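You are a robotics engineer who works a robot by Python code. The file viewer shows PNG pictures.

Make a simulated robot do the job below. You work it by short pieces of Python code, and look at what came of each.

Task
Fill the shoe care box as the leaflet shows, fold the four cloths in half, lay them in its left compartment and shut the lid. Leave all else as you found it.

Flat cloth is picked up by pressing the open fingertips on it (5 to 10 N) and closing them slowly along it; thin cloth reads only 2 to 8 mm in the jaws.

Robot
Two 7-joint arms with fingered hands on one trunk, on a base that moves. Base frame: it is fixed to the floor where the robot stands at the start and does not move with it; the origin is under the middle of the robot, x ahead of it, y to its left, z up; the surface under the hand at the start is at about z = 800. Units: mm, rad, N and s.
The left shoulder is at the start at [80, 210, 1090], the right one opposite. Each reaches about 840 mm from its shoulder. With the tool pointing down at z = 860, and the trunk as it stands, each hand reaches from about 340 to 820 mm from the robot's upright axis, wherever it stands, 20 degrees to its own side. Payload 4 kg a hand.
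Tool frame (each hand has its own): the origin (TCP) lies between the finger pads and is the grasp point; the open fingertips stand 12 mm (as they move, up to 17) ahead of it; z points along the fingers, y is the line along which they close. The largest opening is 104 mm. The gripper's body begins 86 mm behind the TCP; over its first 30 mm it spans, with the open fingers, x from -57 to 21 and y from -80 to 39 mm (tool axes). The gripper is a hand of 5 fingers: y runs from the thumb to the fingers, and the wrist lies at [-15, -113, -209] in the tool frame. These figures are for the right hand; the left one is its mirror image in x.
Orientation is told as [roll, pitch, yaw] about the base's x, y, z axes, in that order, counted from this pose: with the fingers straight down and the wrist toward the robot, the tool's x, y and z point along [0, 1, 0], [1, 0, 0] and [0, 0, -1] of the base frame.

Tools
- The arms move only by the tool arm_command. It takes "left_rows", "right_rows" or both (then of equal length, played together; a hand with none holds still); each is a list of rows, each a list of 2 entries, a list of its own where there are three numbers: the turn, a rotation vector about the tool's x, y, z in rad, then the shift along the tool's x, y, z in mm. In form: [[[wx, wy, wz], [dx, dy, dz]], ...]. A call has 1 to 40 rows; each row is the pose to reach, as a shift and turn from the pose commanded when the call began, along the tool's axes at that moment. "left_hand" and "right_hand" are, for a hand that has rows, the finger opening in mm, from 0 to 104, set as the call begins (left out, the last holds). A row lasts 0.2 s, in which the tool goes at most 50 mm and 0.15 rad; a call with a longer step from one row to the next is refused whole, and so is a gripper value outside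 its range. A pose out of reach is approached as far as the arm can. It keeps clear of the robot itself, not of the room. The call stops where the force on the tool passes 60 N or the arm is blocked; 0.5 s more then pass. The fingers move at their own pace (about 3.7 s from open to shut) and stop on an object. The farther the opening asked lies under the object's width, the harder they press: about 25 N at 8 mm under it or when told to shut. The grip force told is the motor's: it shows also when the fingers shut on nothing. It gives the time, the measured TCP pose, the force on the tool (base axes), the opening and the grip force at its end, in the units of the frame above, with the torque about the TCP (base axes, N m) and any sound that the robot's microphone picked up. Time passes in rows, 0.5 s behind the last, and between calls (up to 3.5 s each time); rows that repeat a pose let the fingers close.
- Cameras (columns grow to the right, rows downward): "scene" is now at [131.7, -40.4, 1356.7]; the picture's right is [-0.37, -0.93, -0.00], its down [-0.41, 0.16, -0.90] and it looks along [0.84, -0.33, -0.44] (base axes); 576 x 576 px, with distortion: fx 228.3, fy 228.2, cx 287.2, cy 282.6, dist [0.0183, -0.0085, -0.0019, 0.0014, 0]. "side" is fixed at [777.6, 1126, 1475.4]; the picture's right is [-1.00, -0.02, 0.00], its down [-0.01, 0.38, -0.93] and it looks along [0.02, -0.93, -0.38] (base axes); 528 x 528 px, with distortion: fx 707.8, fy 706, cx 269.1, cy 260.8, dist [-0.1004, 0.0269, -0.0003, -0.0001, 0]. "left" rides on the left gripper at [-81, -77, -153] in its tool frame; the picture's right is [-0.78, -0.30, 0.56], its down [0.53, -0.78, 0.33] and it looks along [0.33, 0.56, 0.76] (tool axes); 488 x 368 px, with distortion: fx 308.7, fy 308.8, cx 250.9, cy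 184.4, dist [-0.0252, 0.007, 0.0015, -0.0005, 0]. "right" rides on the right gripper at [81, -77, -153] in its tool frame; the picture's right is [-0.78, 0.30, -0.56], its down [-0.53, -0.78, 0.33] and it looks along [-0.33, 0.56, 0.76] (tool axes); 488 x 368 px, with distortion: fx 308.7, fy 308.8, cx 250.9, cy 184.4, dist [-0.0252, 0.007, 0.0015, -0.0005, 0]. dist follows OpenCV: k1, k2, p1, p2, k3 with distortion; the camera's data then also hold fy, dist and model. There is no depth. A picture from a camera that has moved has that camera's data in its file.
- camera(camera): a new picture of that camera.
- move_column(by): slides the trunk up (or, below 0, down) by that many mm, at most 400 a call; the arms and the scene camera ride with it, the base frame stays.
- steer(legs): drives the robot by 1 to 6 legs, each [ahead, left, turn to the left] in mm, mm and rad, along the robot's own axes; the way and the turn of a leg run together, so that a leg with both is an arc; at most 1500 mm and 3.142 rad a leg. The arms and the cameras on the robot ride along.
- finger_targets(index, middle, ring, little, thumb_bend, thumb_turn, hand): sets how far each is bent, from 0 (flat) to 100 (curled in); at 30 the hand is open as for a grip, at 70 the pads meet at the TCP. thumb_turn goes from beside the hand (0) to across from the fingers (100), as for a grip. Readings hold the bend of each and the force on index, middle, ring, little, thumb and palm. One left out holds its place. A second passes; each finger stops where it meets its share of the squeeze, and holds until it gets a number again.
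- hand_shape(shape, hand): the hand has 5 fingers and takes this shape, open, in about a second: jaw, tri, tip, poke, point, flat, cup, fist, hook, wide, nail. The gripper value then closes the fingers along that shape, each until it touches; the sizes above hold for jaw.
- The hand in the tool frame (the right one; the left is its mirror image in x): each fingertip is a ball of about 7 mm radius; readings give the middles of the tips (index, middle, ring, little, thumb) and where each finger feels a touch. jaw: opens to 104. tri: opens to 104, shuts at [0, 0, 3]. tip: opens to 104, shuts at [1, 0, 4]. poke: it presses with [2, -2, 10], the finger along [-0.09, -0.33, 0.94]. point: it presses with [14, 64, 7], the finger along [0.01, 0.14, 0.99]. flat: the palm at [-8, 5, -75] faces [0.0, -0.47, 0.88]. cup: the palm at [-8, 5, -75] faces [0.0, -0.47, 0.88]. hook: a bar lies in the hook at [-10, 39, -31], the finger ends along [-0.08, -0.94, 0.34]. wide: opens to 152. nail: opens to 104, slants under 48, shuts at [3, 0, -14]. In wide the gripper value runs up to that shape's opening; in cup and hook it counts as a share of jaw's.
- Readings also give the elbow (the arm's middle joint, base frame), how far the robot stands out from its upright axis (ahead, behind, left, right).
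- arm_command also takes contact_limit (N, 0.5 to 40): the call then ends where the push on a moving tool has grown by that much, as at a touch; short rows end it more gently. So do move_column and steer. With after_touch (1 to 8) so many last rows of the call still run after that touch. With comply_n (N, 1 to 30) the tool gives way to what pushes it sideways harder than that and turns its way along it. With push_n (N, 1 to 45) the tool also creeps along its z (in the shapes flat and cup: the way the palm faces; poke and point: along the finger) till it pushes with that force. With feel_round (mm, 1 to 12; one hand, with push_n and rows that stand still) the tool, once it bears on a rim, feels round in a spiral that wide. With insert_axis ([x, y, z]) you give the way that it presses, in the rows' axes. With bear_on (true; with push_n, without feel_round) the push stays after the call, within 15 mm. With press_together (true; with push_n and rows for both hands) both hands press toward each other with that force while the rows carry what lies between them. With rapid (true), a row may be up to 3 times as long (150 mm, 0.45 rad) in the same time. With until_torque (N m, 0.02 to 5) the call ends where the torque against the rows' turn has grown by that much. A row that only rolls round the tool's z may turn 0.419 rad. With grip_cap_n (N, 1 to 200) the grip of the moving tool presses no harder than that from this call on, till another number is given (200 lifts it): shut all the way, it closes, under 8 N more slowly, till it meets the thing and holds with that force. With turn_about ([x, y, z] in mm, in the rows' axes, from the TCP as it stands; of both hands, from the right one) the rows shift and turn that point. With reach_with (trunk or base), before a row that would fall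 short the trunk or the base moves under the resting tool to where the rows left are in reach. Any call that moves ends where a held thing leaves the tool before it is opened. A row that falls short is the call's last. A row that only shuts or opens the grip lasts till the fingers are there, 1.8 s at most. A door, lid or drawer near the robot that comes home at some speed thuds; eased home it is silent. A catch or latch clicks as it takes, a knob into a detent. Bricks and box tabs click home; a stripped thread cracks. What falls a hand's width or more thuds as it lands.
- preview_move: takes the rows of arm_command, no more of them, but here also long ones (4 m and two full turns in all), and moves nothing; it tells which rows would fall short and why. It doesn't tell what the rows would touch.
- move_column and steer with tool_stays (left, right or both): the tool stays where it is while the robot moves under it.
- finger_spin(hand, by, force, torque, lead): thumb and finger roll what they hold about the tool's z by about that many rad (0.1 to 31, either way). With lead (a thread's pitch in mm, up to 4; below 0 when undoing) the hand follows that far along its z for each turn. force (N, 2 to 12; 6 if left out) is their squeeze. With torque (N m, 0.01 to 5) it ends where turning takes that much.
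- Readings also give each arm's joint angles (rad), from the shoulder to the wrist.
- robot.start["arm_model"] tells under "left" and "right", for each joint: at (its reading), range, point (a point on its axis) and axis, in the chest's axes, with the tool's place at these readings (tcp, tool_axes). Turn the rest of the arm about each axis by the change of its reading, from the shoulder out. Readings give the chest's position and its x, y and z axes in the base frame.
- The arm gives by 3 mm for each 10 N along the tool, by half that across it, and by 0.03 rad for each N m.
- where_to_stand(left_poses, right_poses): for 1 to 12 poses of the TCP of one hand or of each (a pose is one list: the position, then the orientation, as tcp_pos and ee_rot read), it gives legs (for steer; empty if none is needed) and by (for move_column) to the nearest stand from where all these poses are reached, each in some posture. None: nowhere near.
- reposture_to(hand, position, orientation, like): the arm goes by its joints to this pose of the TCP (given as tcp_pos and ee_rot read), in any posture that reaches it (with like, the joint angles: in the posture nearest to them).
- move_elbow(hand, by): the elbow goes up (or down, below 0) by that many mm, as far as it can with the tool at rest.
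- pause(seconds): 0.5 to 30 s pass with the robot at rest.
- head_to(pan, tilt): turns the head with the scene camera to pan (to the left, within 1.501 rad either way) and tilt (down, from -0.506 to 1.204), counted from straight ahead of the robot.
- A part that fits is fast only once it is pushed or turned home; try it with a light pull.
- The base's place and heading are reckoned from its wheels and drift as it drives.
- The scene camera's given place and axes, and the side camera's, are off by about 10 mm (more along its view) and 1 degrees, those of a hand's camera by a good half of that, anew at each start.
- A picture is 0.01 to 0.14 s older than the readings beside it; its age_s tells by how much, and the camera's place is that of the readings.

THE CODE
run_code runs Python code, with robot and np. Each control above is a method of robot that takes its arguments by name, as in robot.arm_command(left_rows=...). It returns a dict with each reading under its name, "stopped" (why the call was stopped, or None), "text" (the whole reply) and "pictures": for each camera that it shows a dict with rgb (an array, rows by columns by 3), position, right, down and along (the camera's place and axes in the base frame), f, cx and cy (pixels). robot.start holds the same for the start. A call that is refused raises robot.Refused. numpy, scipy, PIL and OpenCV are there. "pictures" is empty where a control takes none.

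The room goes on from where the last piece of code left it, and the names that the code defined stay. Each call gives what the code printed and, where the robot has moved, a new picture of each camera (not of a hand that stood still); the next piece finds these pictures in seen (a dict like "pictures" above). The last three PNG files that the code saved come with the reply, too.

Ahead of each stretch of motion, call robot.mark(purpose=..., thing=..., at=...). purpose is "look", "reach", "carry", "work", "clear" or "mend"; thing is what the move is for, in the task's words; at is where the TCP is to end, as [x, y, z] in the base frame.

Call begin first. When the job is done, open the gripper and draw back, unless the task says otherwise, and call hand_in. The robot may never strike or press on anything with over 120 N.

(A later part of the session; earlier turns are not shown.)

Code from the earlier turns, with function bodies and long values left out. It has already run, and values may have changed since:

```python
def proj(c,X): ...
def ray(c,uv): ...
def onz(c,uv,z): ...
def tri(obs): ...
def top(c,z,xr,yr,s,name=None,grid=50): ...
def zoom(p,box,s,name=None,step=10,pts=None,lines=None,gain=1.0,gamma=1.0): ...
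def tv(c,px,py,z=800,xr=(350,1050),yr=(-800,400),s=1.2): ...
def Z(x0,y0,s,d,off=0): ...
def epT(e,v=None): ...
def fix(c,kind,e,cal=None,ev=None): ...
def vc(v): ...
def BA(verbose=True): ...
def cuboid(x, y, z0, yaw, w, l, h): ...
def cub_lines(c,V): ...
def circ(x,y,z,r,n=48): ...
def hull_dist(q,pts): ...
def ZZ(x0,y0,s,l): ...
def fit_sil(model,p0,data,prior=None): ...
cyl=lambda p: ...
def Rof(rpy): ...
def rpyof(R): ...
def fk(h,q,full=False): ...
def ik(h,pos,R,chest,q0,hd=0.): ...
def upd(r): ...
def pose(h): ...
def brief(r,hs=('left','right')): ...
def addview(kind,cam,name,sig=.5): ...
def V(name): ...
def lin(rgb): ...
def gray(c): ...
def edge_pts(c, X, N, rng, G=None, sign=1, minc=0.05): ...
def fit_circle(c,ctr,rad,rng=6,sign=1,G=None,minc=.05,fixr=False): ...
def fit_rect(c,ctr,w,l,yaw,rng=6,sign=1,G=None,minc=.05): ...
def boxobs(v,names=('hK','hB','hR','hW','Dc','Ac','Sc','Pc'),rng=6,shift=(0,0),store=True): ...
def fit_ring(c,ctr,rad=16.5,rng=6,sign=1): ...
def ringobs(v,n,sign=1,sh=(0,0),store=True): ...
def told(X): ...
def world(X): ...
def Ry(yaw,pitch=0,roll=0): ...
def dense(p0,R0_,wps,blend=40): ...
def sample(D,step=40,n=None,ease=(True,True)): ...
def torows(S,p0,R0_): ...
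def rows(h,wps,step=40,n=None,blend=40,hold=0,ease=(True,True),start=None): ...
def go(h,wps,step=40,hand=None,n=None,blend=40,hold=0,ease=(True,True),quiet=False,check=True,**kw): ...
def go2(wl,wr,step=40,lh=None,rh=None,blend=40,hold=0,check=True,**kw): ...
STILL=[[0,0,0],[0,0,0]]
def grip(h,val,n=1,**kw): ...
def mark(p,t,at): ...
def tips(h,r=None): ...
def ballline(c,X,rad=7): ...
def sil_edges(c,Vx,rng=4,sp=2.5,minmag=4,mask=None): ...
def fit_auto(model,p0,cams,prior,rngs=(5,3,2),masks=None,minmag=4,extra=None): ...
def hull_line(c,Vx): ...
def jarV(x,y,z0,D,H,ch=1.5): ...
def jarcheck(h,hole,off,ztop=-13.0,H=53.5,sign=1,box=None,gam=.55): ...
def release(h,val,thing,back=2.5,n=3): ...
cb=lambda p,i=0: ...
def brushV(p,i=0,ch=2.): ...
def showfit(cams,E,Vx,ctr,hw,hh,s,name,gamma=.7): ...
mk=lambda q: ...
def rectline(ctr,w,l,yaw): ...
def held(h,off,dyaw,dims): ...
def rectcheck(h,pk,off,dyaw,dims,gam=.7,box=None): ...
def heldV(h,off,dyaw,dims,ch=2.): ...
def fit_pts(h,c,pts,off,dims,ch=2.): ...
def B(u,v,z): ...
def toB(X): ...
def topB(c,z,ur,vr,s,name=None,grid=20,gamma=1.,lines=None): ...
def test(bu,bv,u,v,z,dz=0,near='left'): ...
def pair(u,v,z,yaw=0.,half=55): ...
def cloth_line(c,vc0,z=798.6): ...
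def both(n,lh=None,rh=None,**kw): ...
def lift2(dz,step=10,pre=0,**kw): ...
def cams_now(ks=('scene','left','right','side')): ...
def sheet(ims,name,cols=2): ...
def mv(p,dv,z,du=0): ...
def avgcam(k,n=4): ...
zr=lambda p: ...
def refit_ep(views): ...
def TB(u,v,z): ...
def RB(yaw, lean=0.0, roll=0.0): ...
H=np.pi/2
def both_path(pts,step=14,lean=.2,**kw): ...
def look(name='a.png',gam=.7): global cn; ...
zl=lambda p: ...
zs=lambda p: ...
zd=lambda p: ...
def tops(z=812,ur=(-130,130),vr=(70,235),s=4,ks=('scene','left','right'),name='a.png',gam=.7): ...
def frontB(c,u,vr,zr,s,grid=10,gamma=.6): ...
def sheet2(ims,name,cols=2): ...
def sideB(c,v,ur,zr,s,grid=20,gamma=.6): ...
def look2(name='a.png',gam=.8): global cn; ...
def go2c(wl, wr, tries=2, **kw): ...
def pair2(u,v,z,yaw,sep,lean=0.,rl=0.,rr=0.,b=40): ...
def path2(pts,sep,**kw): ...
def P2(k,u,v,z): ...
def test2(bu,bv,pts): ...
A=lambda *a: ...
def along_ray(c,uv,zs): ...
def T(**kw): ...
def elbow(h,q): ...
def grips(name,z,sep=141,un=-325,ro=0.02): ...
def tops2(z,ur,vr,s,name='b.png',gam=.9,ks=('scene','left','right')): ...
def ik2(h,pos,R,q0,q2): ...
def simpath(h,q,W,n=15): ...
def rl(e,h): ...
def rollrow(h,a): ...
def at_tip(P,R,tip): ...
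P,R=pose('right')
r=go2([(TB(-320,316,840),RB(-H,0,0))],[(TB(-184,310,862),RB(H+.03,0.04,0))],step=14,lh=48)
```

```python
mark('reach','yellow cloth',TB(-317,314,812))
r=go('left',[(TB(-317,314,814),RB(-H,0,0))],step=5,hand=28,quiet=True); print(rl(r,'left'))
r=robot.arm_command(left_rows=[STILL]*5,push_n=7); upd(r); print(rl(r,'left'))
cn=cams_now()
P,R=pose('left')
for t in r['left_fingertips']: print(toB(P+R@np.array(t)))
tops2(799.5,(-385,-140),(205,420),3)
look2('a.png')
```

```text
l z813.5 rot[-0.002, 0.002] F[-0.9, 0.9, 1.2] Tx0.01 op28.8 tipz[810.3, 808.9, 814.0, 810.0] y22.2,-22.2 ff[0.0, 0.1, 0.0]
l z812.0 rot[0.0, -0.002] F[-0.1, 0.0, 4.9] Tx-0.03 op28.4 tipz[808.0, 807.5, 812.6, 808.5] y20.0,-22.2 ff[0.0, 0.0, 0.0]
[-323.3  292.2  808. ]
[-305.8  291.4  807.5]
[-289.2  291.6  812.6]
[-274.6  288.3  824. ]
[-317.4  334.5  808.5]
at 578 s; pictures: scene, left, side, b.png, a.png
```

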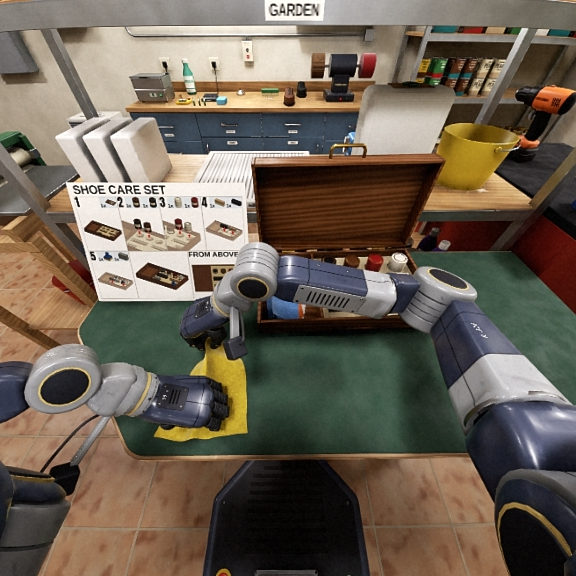

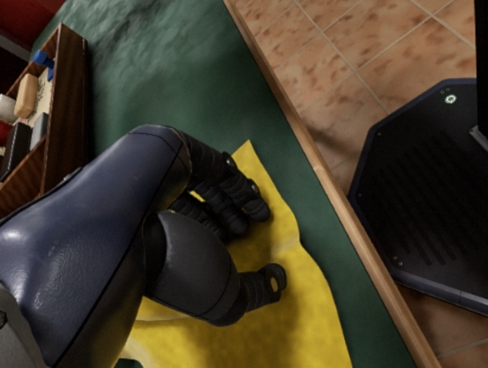

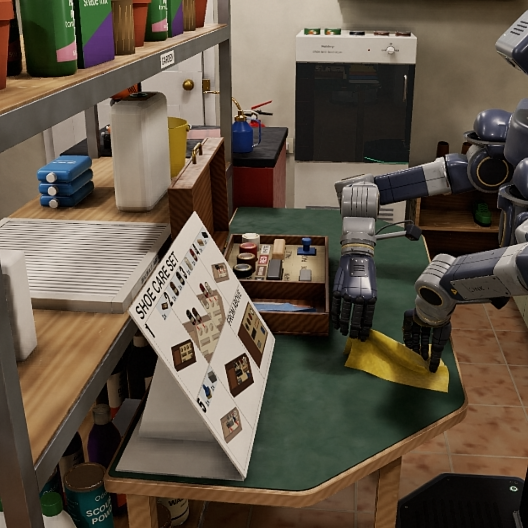

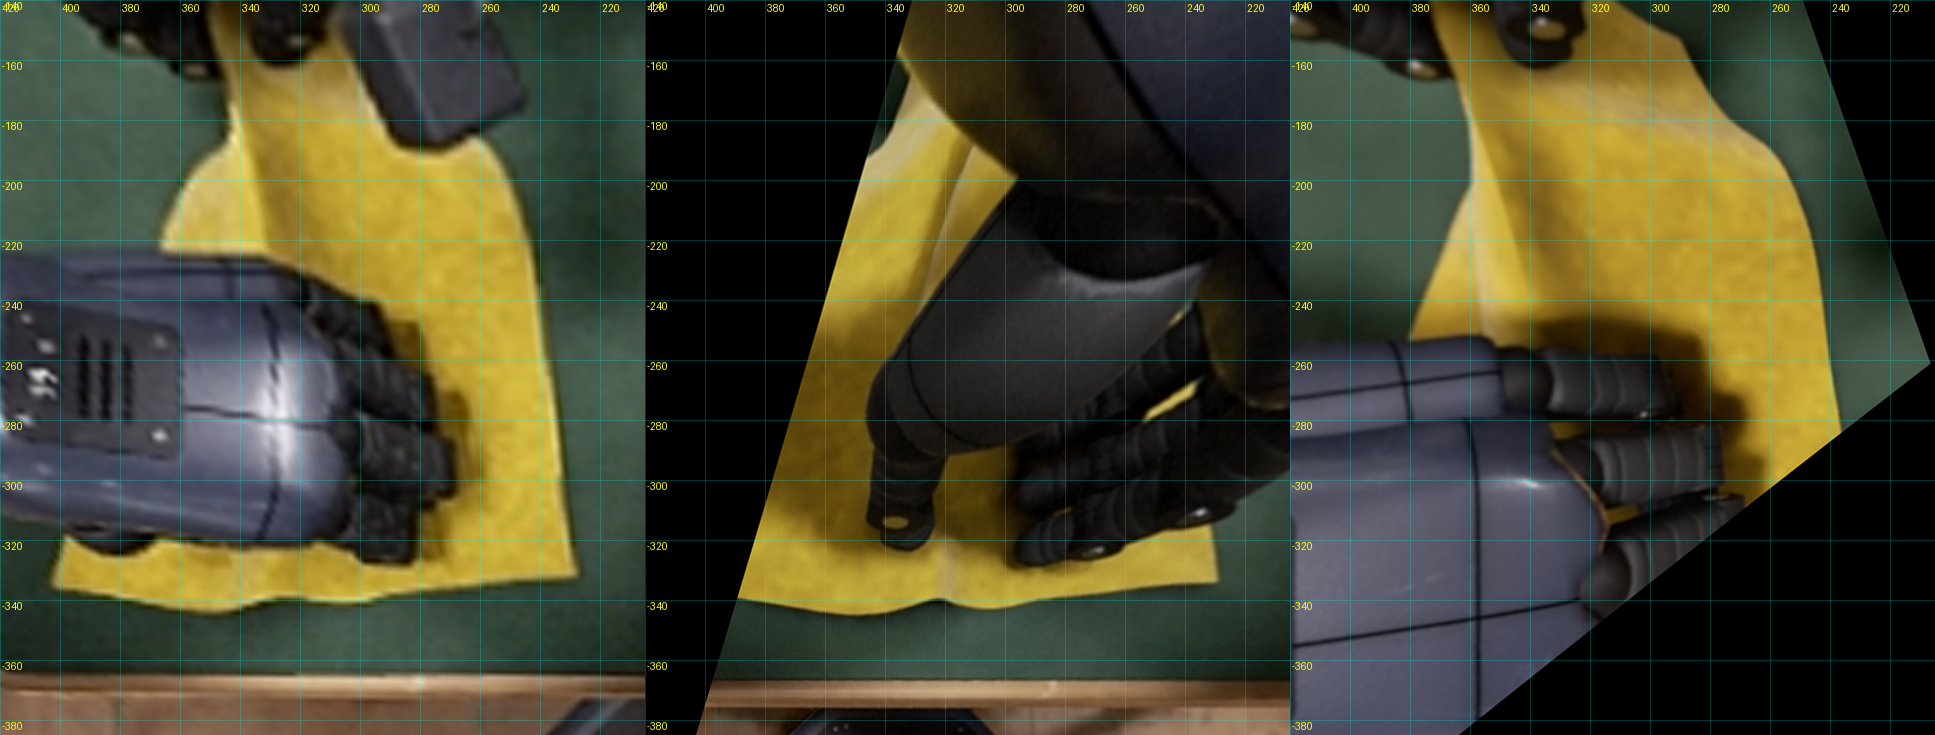

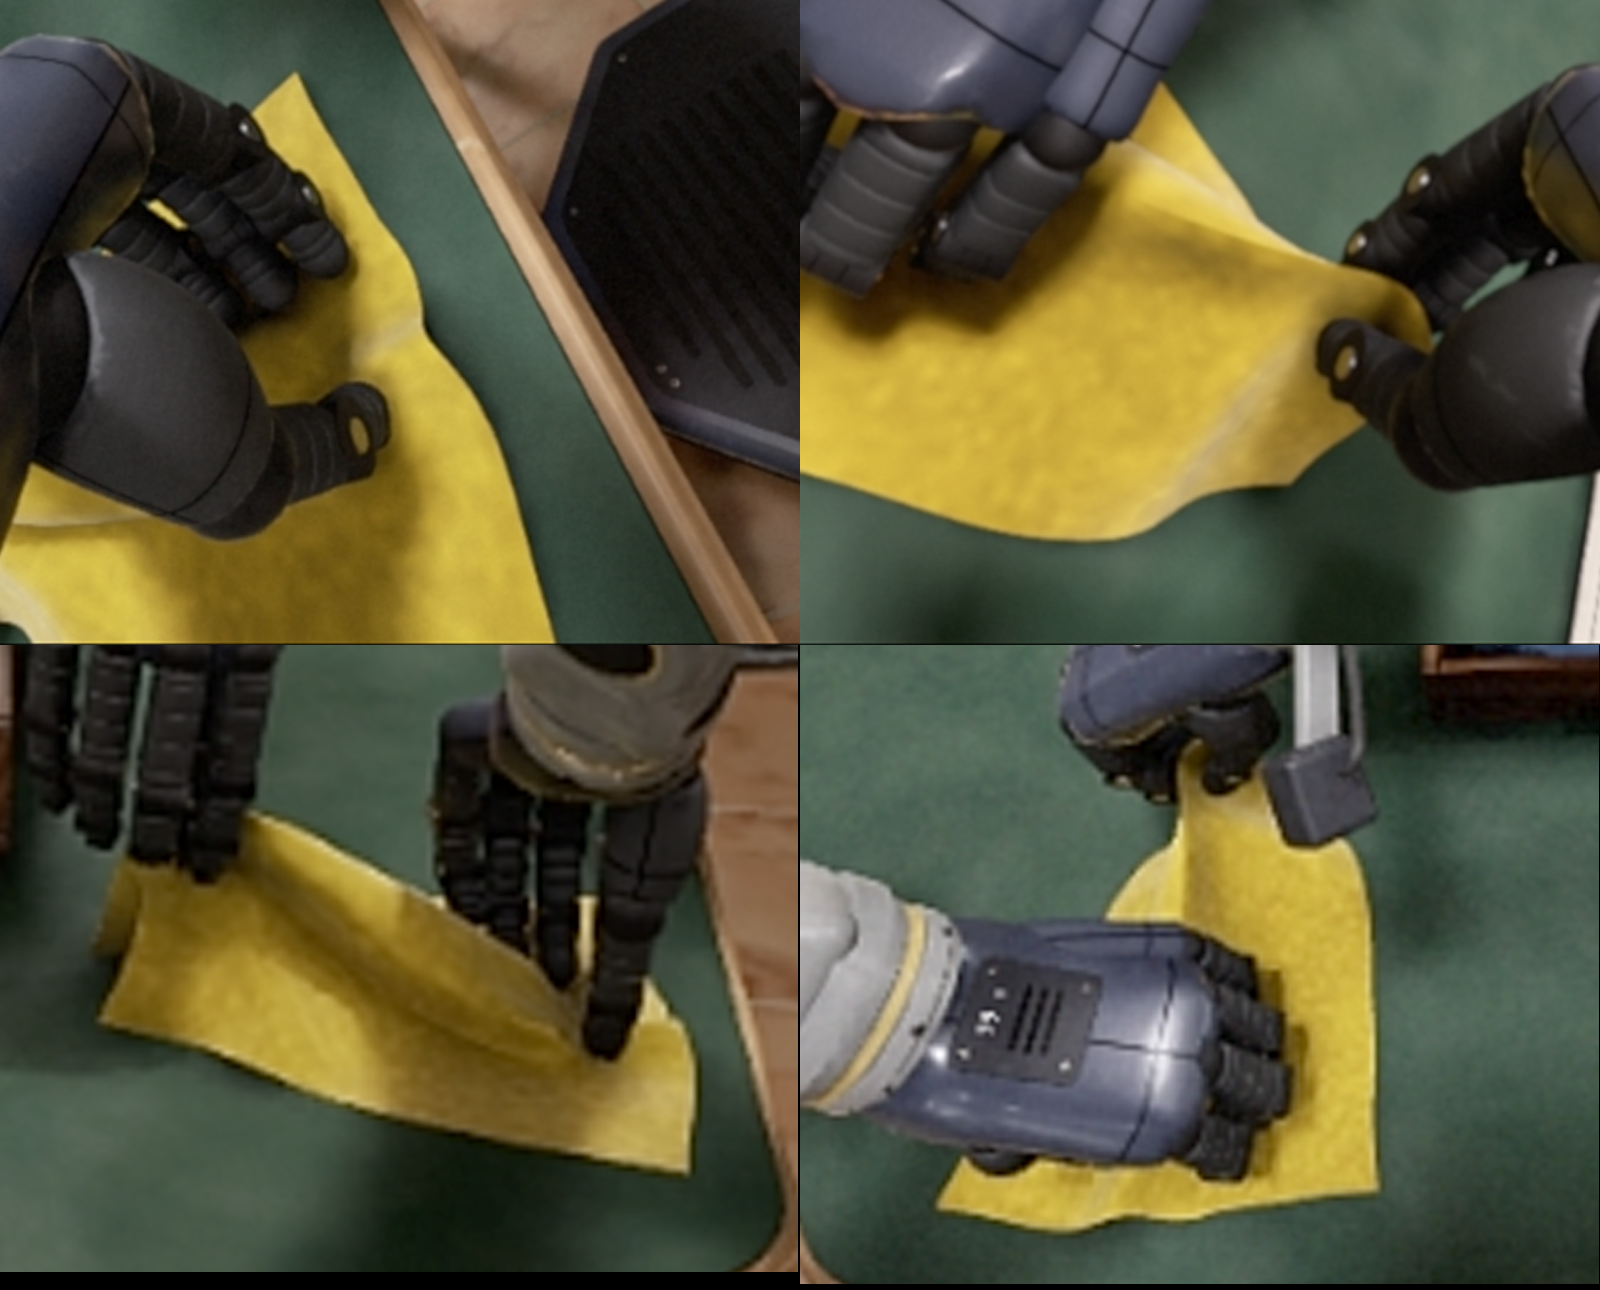

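```python
mark('work','yellow cloth',TB(-317,313,812))
r=robot.arm_command(left_rows=[STILL]*4,push_n=7.5,left_hand=14); upd(r); print(rl(r,'left'),r['left_grasp_force'])
cn=cams_now()
P,R=pose('left')
for t in r['left_fingertips']: print(toB(P+R@np.array(t)))
tops2(799.5,(-385,-140),(205,420),3)
look2('a.png')
```

```text
l z811.2 rot[0.0, -0.003] F[-1.3, -2.4, 9.0] Tx0.03 op8.4 tipz[808.0, 808.2, 811.2, 809.5] y8.9,-8.2 ff[0.0, 0.0, 0.1] 0.7
[-324.  302.  808.]
[-306.7  300.2  808.2]
[-289.8  304.   811.2]
[-275.6  302.4  822.9]
[-318.2  319.1  809.5]
at 580 s; pictures: scene, left, side, b.png, a.png
```

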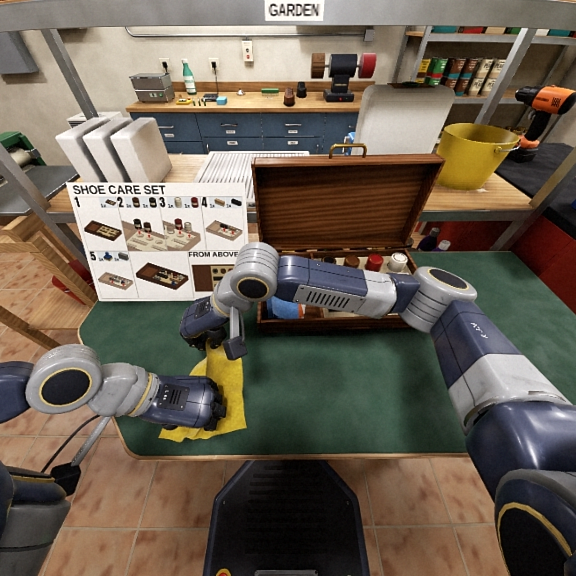

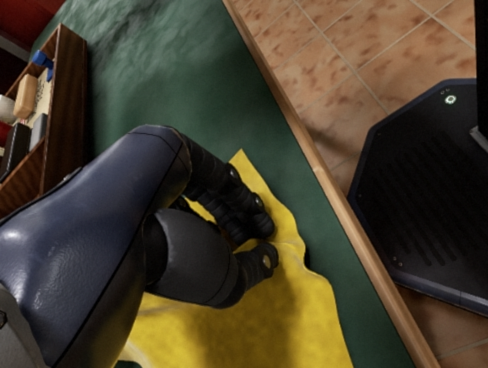

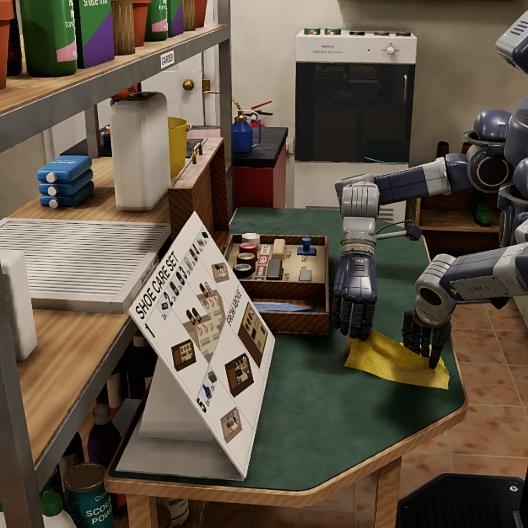

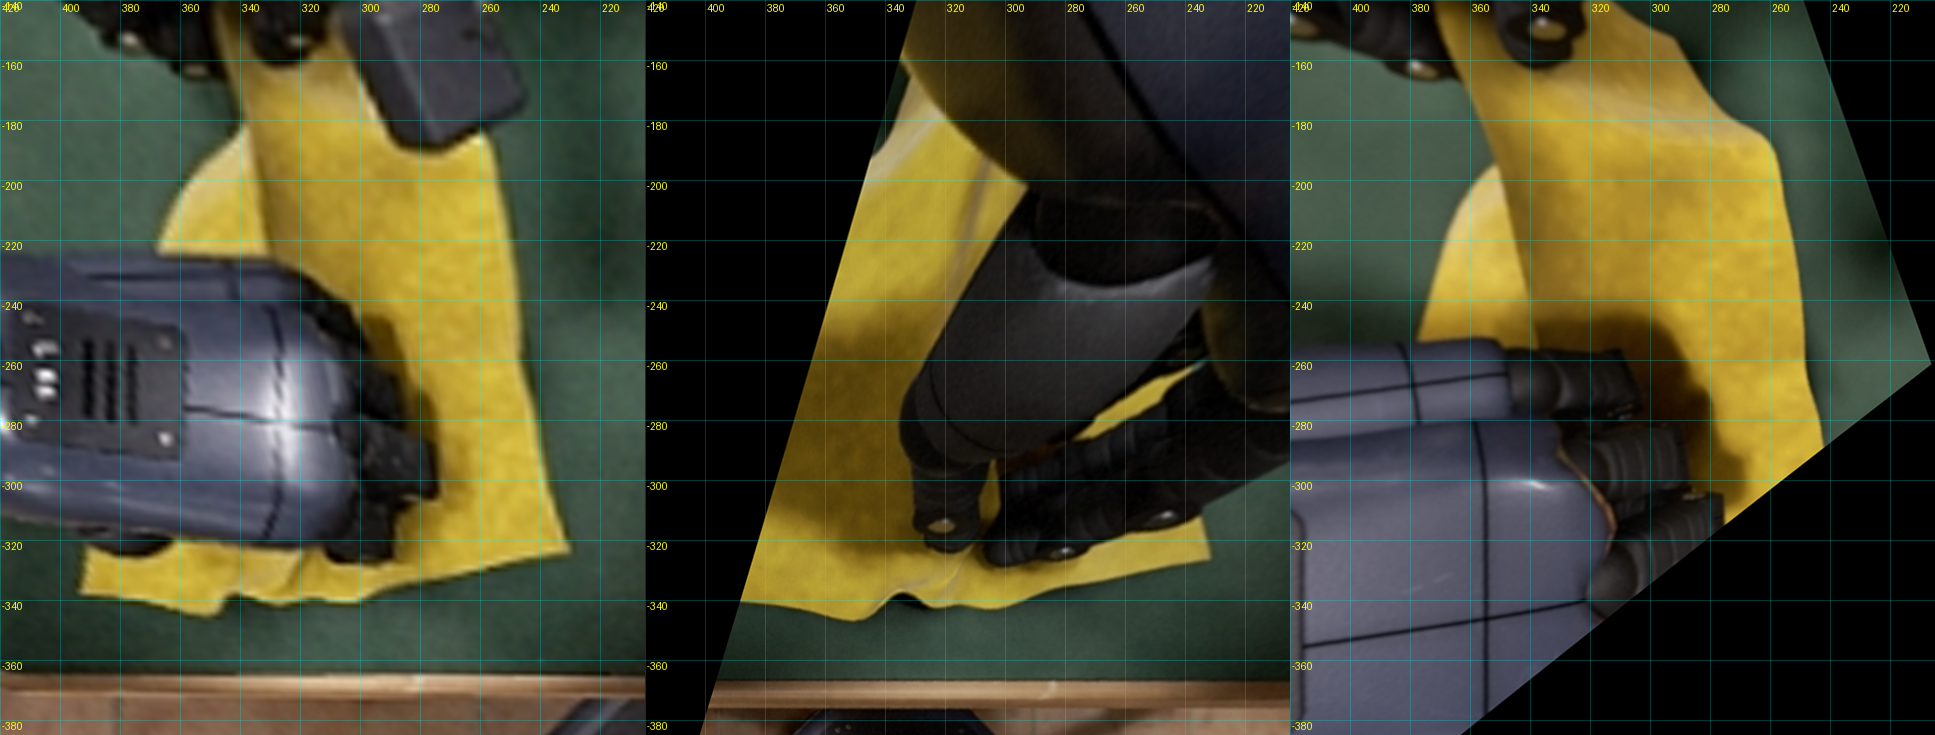

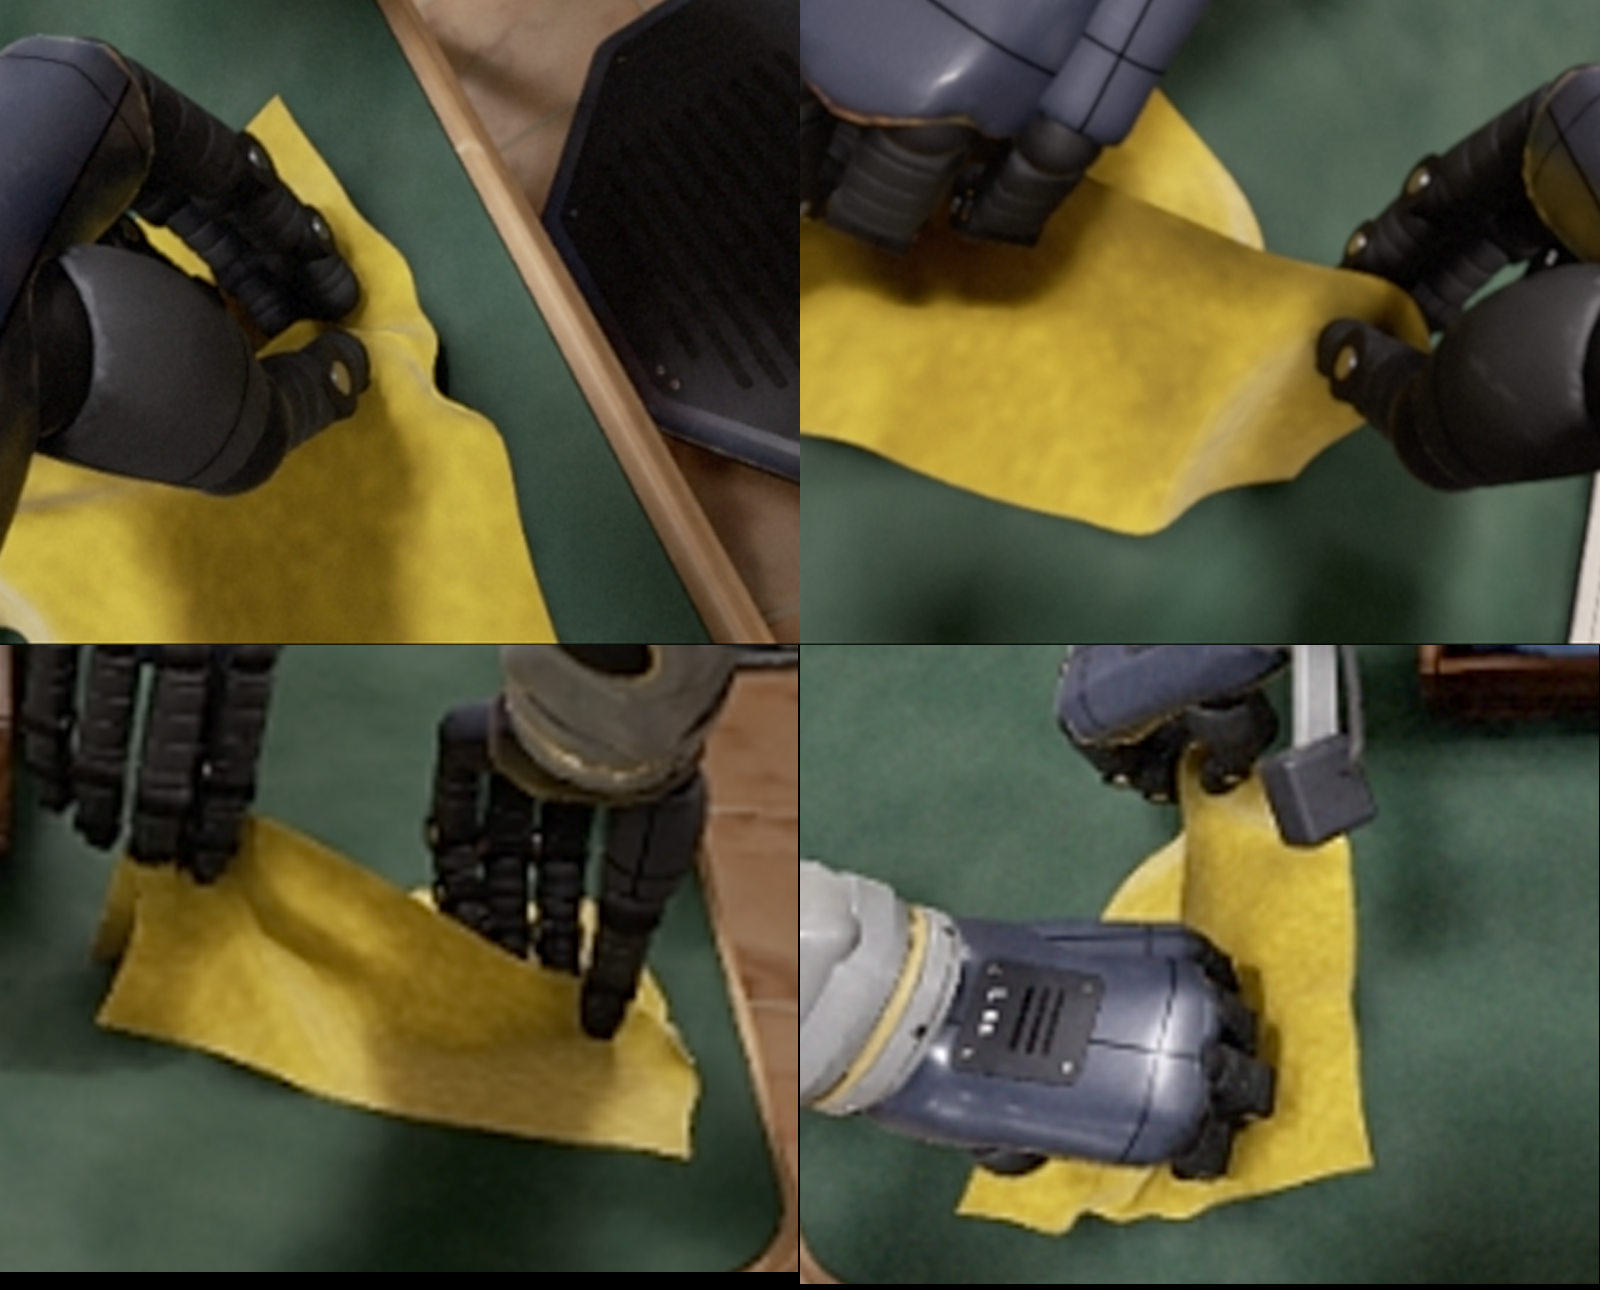

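```python
r=robot.arm_command(left_rows=[STILL]*5,push_n=6,left_hand=0); upd(r); print(rl(r,'left'),r['left_grasp_force'])
P,R=pose('left'); print(toB(P))
mark('work','yellow cloth',TB(-319,311,836))
r=go('left',[(TB(-319,311,836),RB(-H,0,0))],step=6,quiet=True); print(rl(r,'left'),r['left_grasp_force'],r['stopped'])
cn=cams_now()
tops2(799.5,(-385,-140),(205,420),3)
look2('a.png')
```

```text
l z811.6 rot[-0.002, 0.0] F[-3.9, 0.1, 6.4] Tx-0.06 op5.0 tipz[809.0, 808.2, 810.6, 812.0] y9.0,-2.6 ff[0.0, 0.0, 0.0] 19.7
[-318.2  312.3  811.6]
l z834.0 rot[-0.002, 0.004] F[-2.0, -1.1, -0.4] Tx0.14 op4.8 tipz[830.5, 830.5, 833.0, 834.0] y9.6,-2.2 ff[0.0, 0.1, 0.1] 19.9 None
at 584 s; pictures: scene, left, side, b.png, a.png
```

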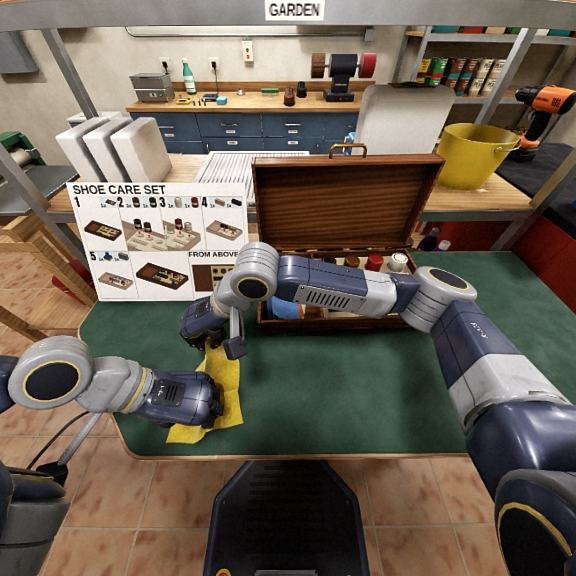

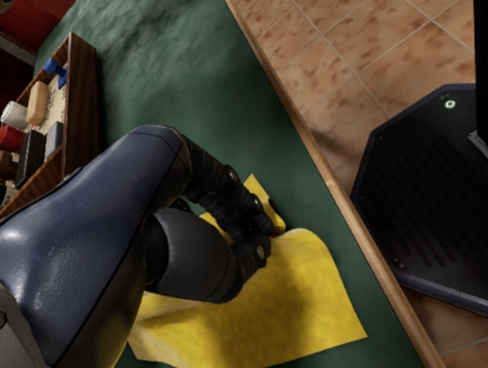

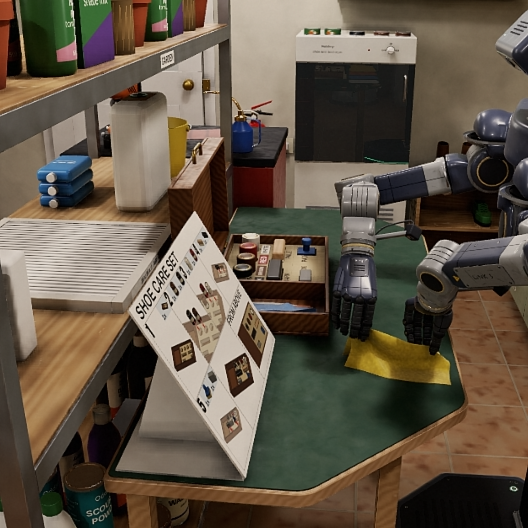

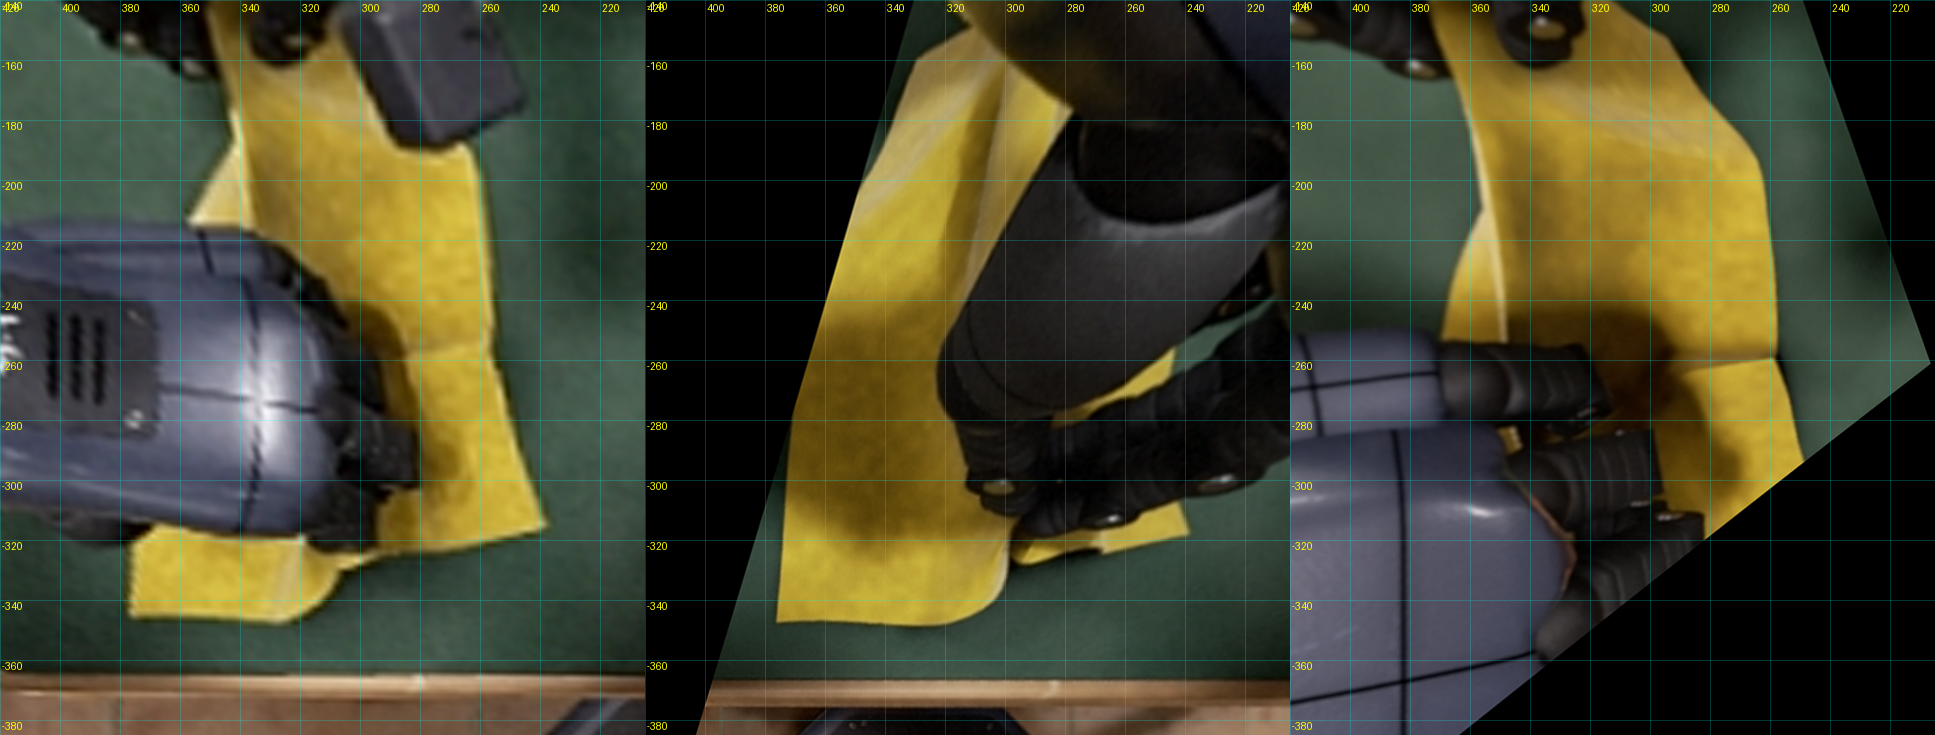

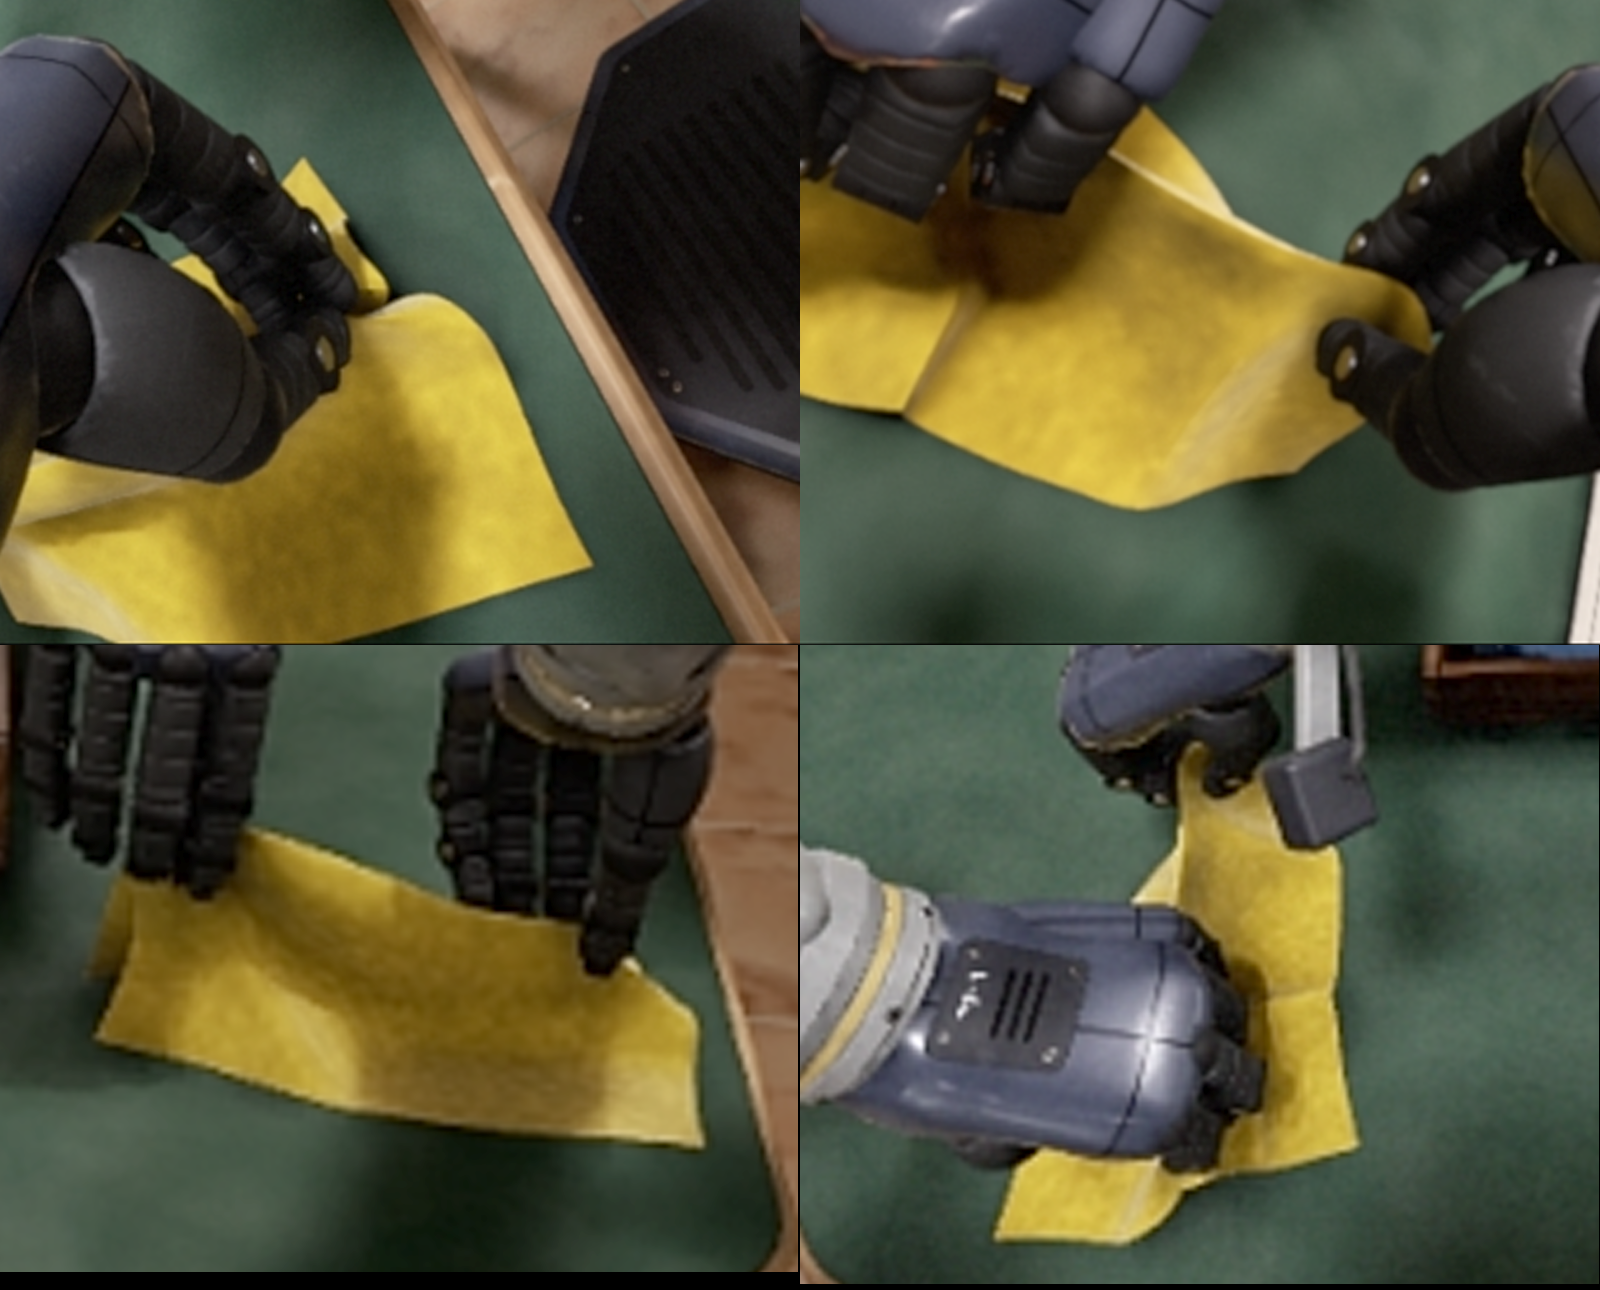

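```python
mark('carry','yellow cloth',TB(-250,305,945))
SEP=139
r=path2([(-251,310,885,0.0,.05,.02,0,20),(-248,302,945,0.01,.05,.04,0)],SEP,step=18)
print(rl(r,'left')); print(rl(r,'right'))
cn=cams_now()
look2('a.png')
```

```text
rows 9
t 586.0 stopped None base [276.9, -165.4, -0.097] chest [276.5, -163.4, 1093.3]
  left [504.6, -40.8, 945.2] [0.0, -0.037, -1.644] F [-1.1, 0.5, -1.1] T [-0.17, -0.2, -0.09] open 4.8 grip 19.6 jaw ff [0.0, 0.0, 0.1, 0.1, 0.0, 0.0]
    tips [[-4.4, 9.6, 3.5], [10.6, 7.8, 3.4], [27.0, 2.9, 0.9], [42.1, 6.1, -12.4], [1.1, -2.2, 0.0]] q [1.625, 1.792, -1.276, 2.442, 2.414, -1.08, -0.82] elb [365.0, 332.0, 1154.0]
  right [642.8, -51.7, 945.3] [-0.051, 0.003, 1.494] F [0.2, -0.5, 0.2] T [0.06, 0.05, 0.06] open 1.6 grip 20.0 jaw ff [0.0, 0.0, 0.1, 0.1, 0.0, 0.1]
    tips [[6.4, 10.4, 4.0], [-11.7, 4.0, 3.1], [-27.2, 0.8, 0.0], [-42.8, 3.0, -11.6], [1.2, -3.5, 0.8]] q [0.068, 1.445, -1.22, 1.658, 1.449, -1.283, -0.054] elb [625.0, -447.0, 1049.0]
  > left joints allow a turn about the tool's z of: [1.745, 0.0]
  > right joints allow a turn about the tool's z of: [1.745, -1.92]
l z945.2 rot[0.0, -0.037] F[-1.1, 0.5, -1.1] Tx-0.17 op4.8 tipz[942.1, 942.1, 944.4, 945.1] y9.6,-2.2 ff[0.0, 0.0, 0.0]
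r z945.3 rot[-0.051, 0.003] F[0.2, -0.5, 0.2] Tx0.06 op1.6 tipz[940.9, 942.8, 946.7, 944.5] y10.4,-3.5 ff[0.0, 0.0, 0.0]
at 586 s; pictures: scene, right, left, side, a.png
```

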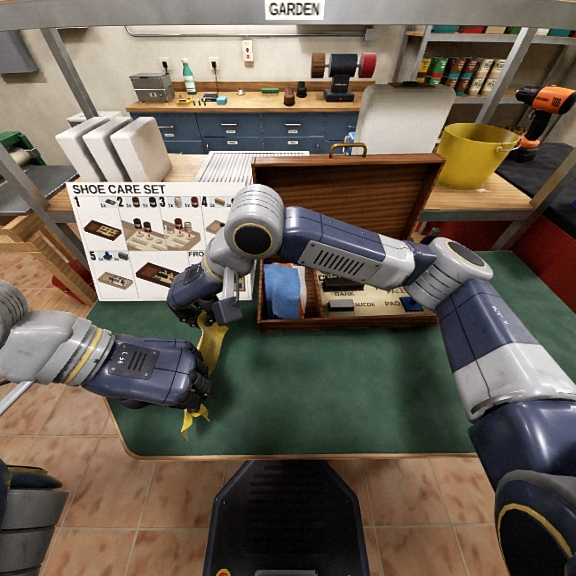

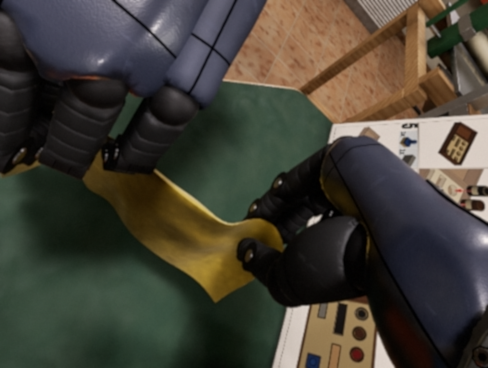

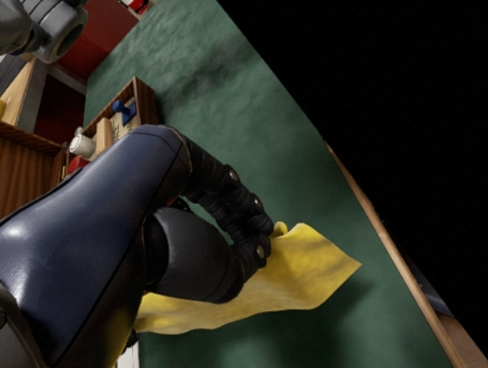

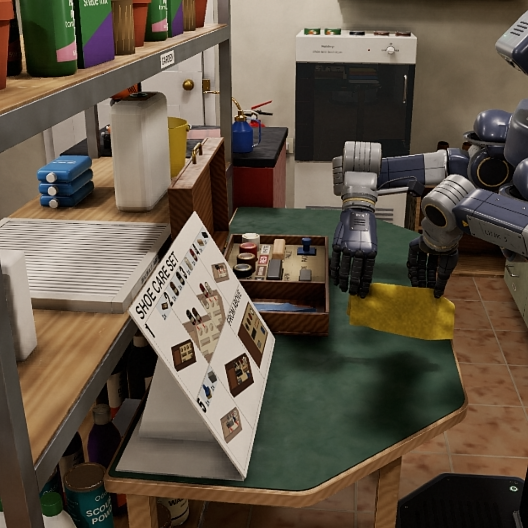

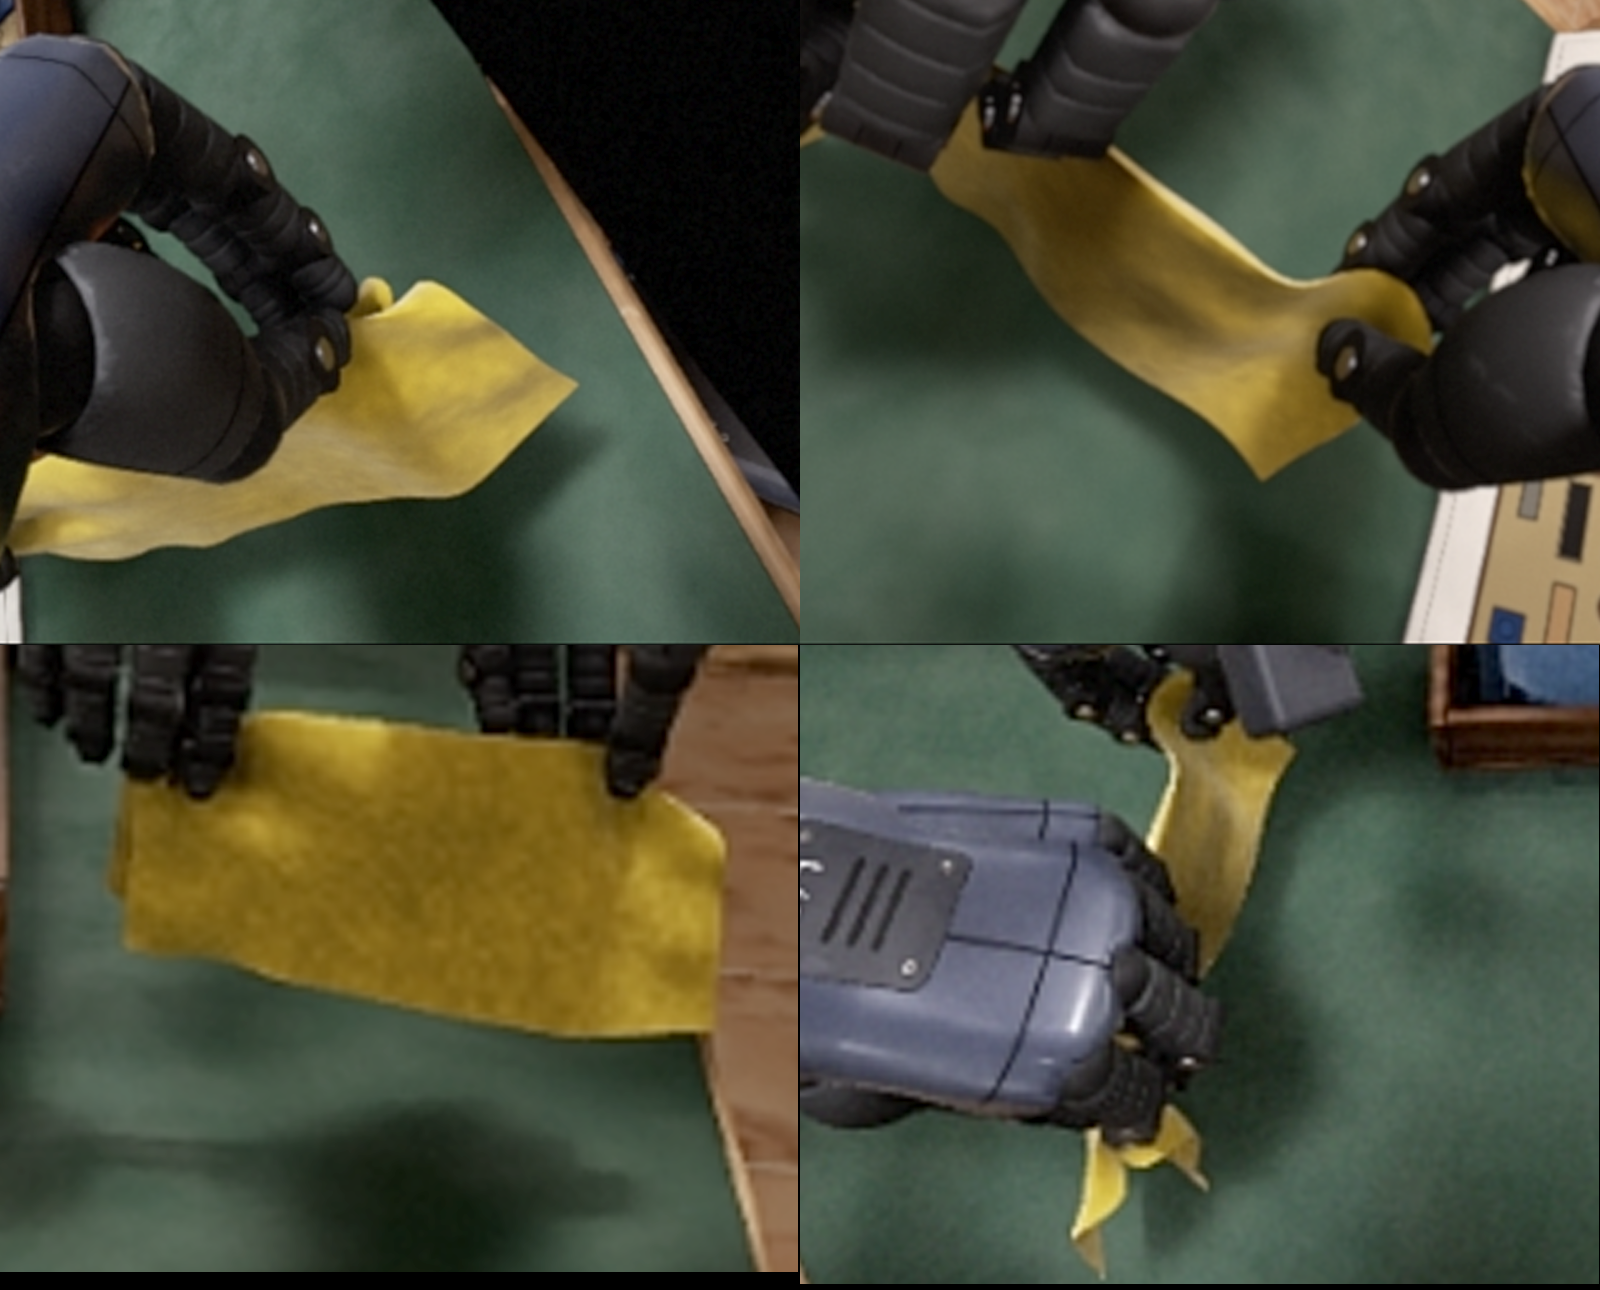

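```python
from PIL import Image, ImageDraw
def crop(k,x0,y0,x1,y1,s,gam=0.8):
    im=cn[k]['rgb'][y0:y1,x0:x1].astype(float)/255
    im=Image.fromarray((im**gam*255).astype(np.uint8)).resize(((x1-x0)*s,(y1-y0)*s),Image.BICUBIC)
    d=ImageDraw.Draw(im)
    for x in range((x0//10+1)*10,x1,10):
        d.line([((x-x0+.5)*s,0),((x-x0+.5)*s,8)],fill=(0,255,255)); d.text(((x-x0+.5)*s-8,10),str(x),fill=(0,255,255))
    for y in range((y0//10+1)*10,y1,10):
        d.line([(0,(y-y0+.5)*s),(8,(y-y0+.5)*s)],fill=(0,255,255)); d.text((10,(y-y0+.5)*s-5),str(y),fill=(0,255,255))
    return im
def hcat(ims,name):
    W=sum(i.width for i in ims); Hh=max(i.height for i in ims); o=Image.new('RGB',(W,Hh)); x=0
    for i in ims: o.paste(i,(x,0)); x+=i.width
    o.save(name)
hcat([crop('scene',165,295,245,450,6),crop('side',335,270,470,350,7)],'a.png')
T(left=(361,264),side=(452,339),scene=(187,440))
T(right=(216,302),scene=(227,328))
T(right=(216,302),side=(348,316))
```

```text
[-349.8  315.7  857.8] [array([-1.7,  1.9]), array([1.2, 0. ]), array([ 0.7, -0.2])]
[-157.3  278.1  883.6] [array([-0., -0.]), array([ 0., -0.])]
[-156.1  279.7  877.8] [array([-1.9, -1.3]), array([-0.8, -0.5])]
at 586 s; pictures: a.png
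```

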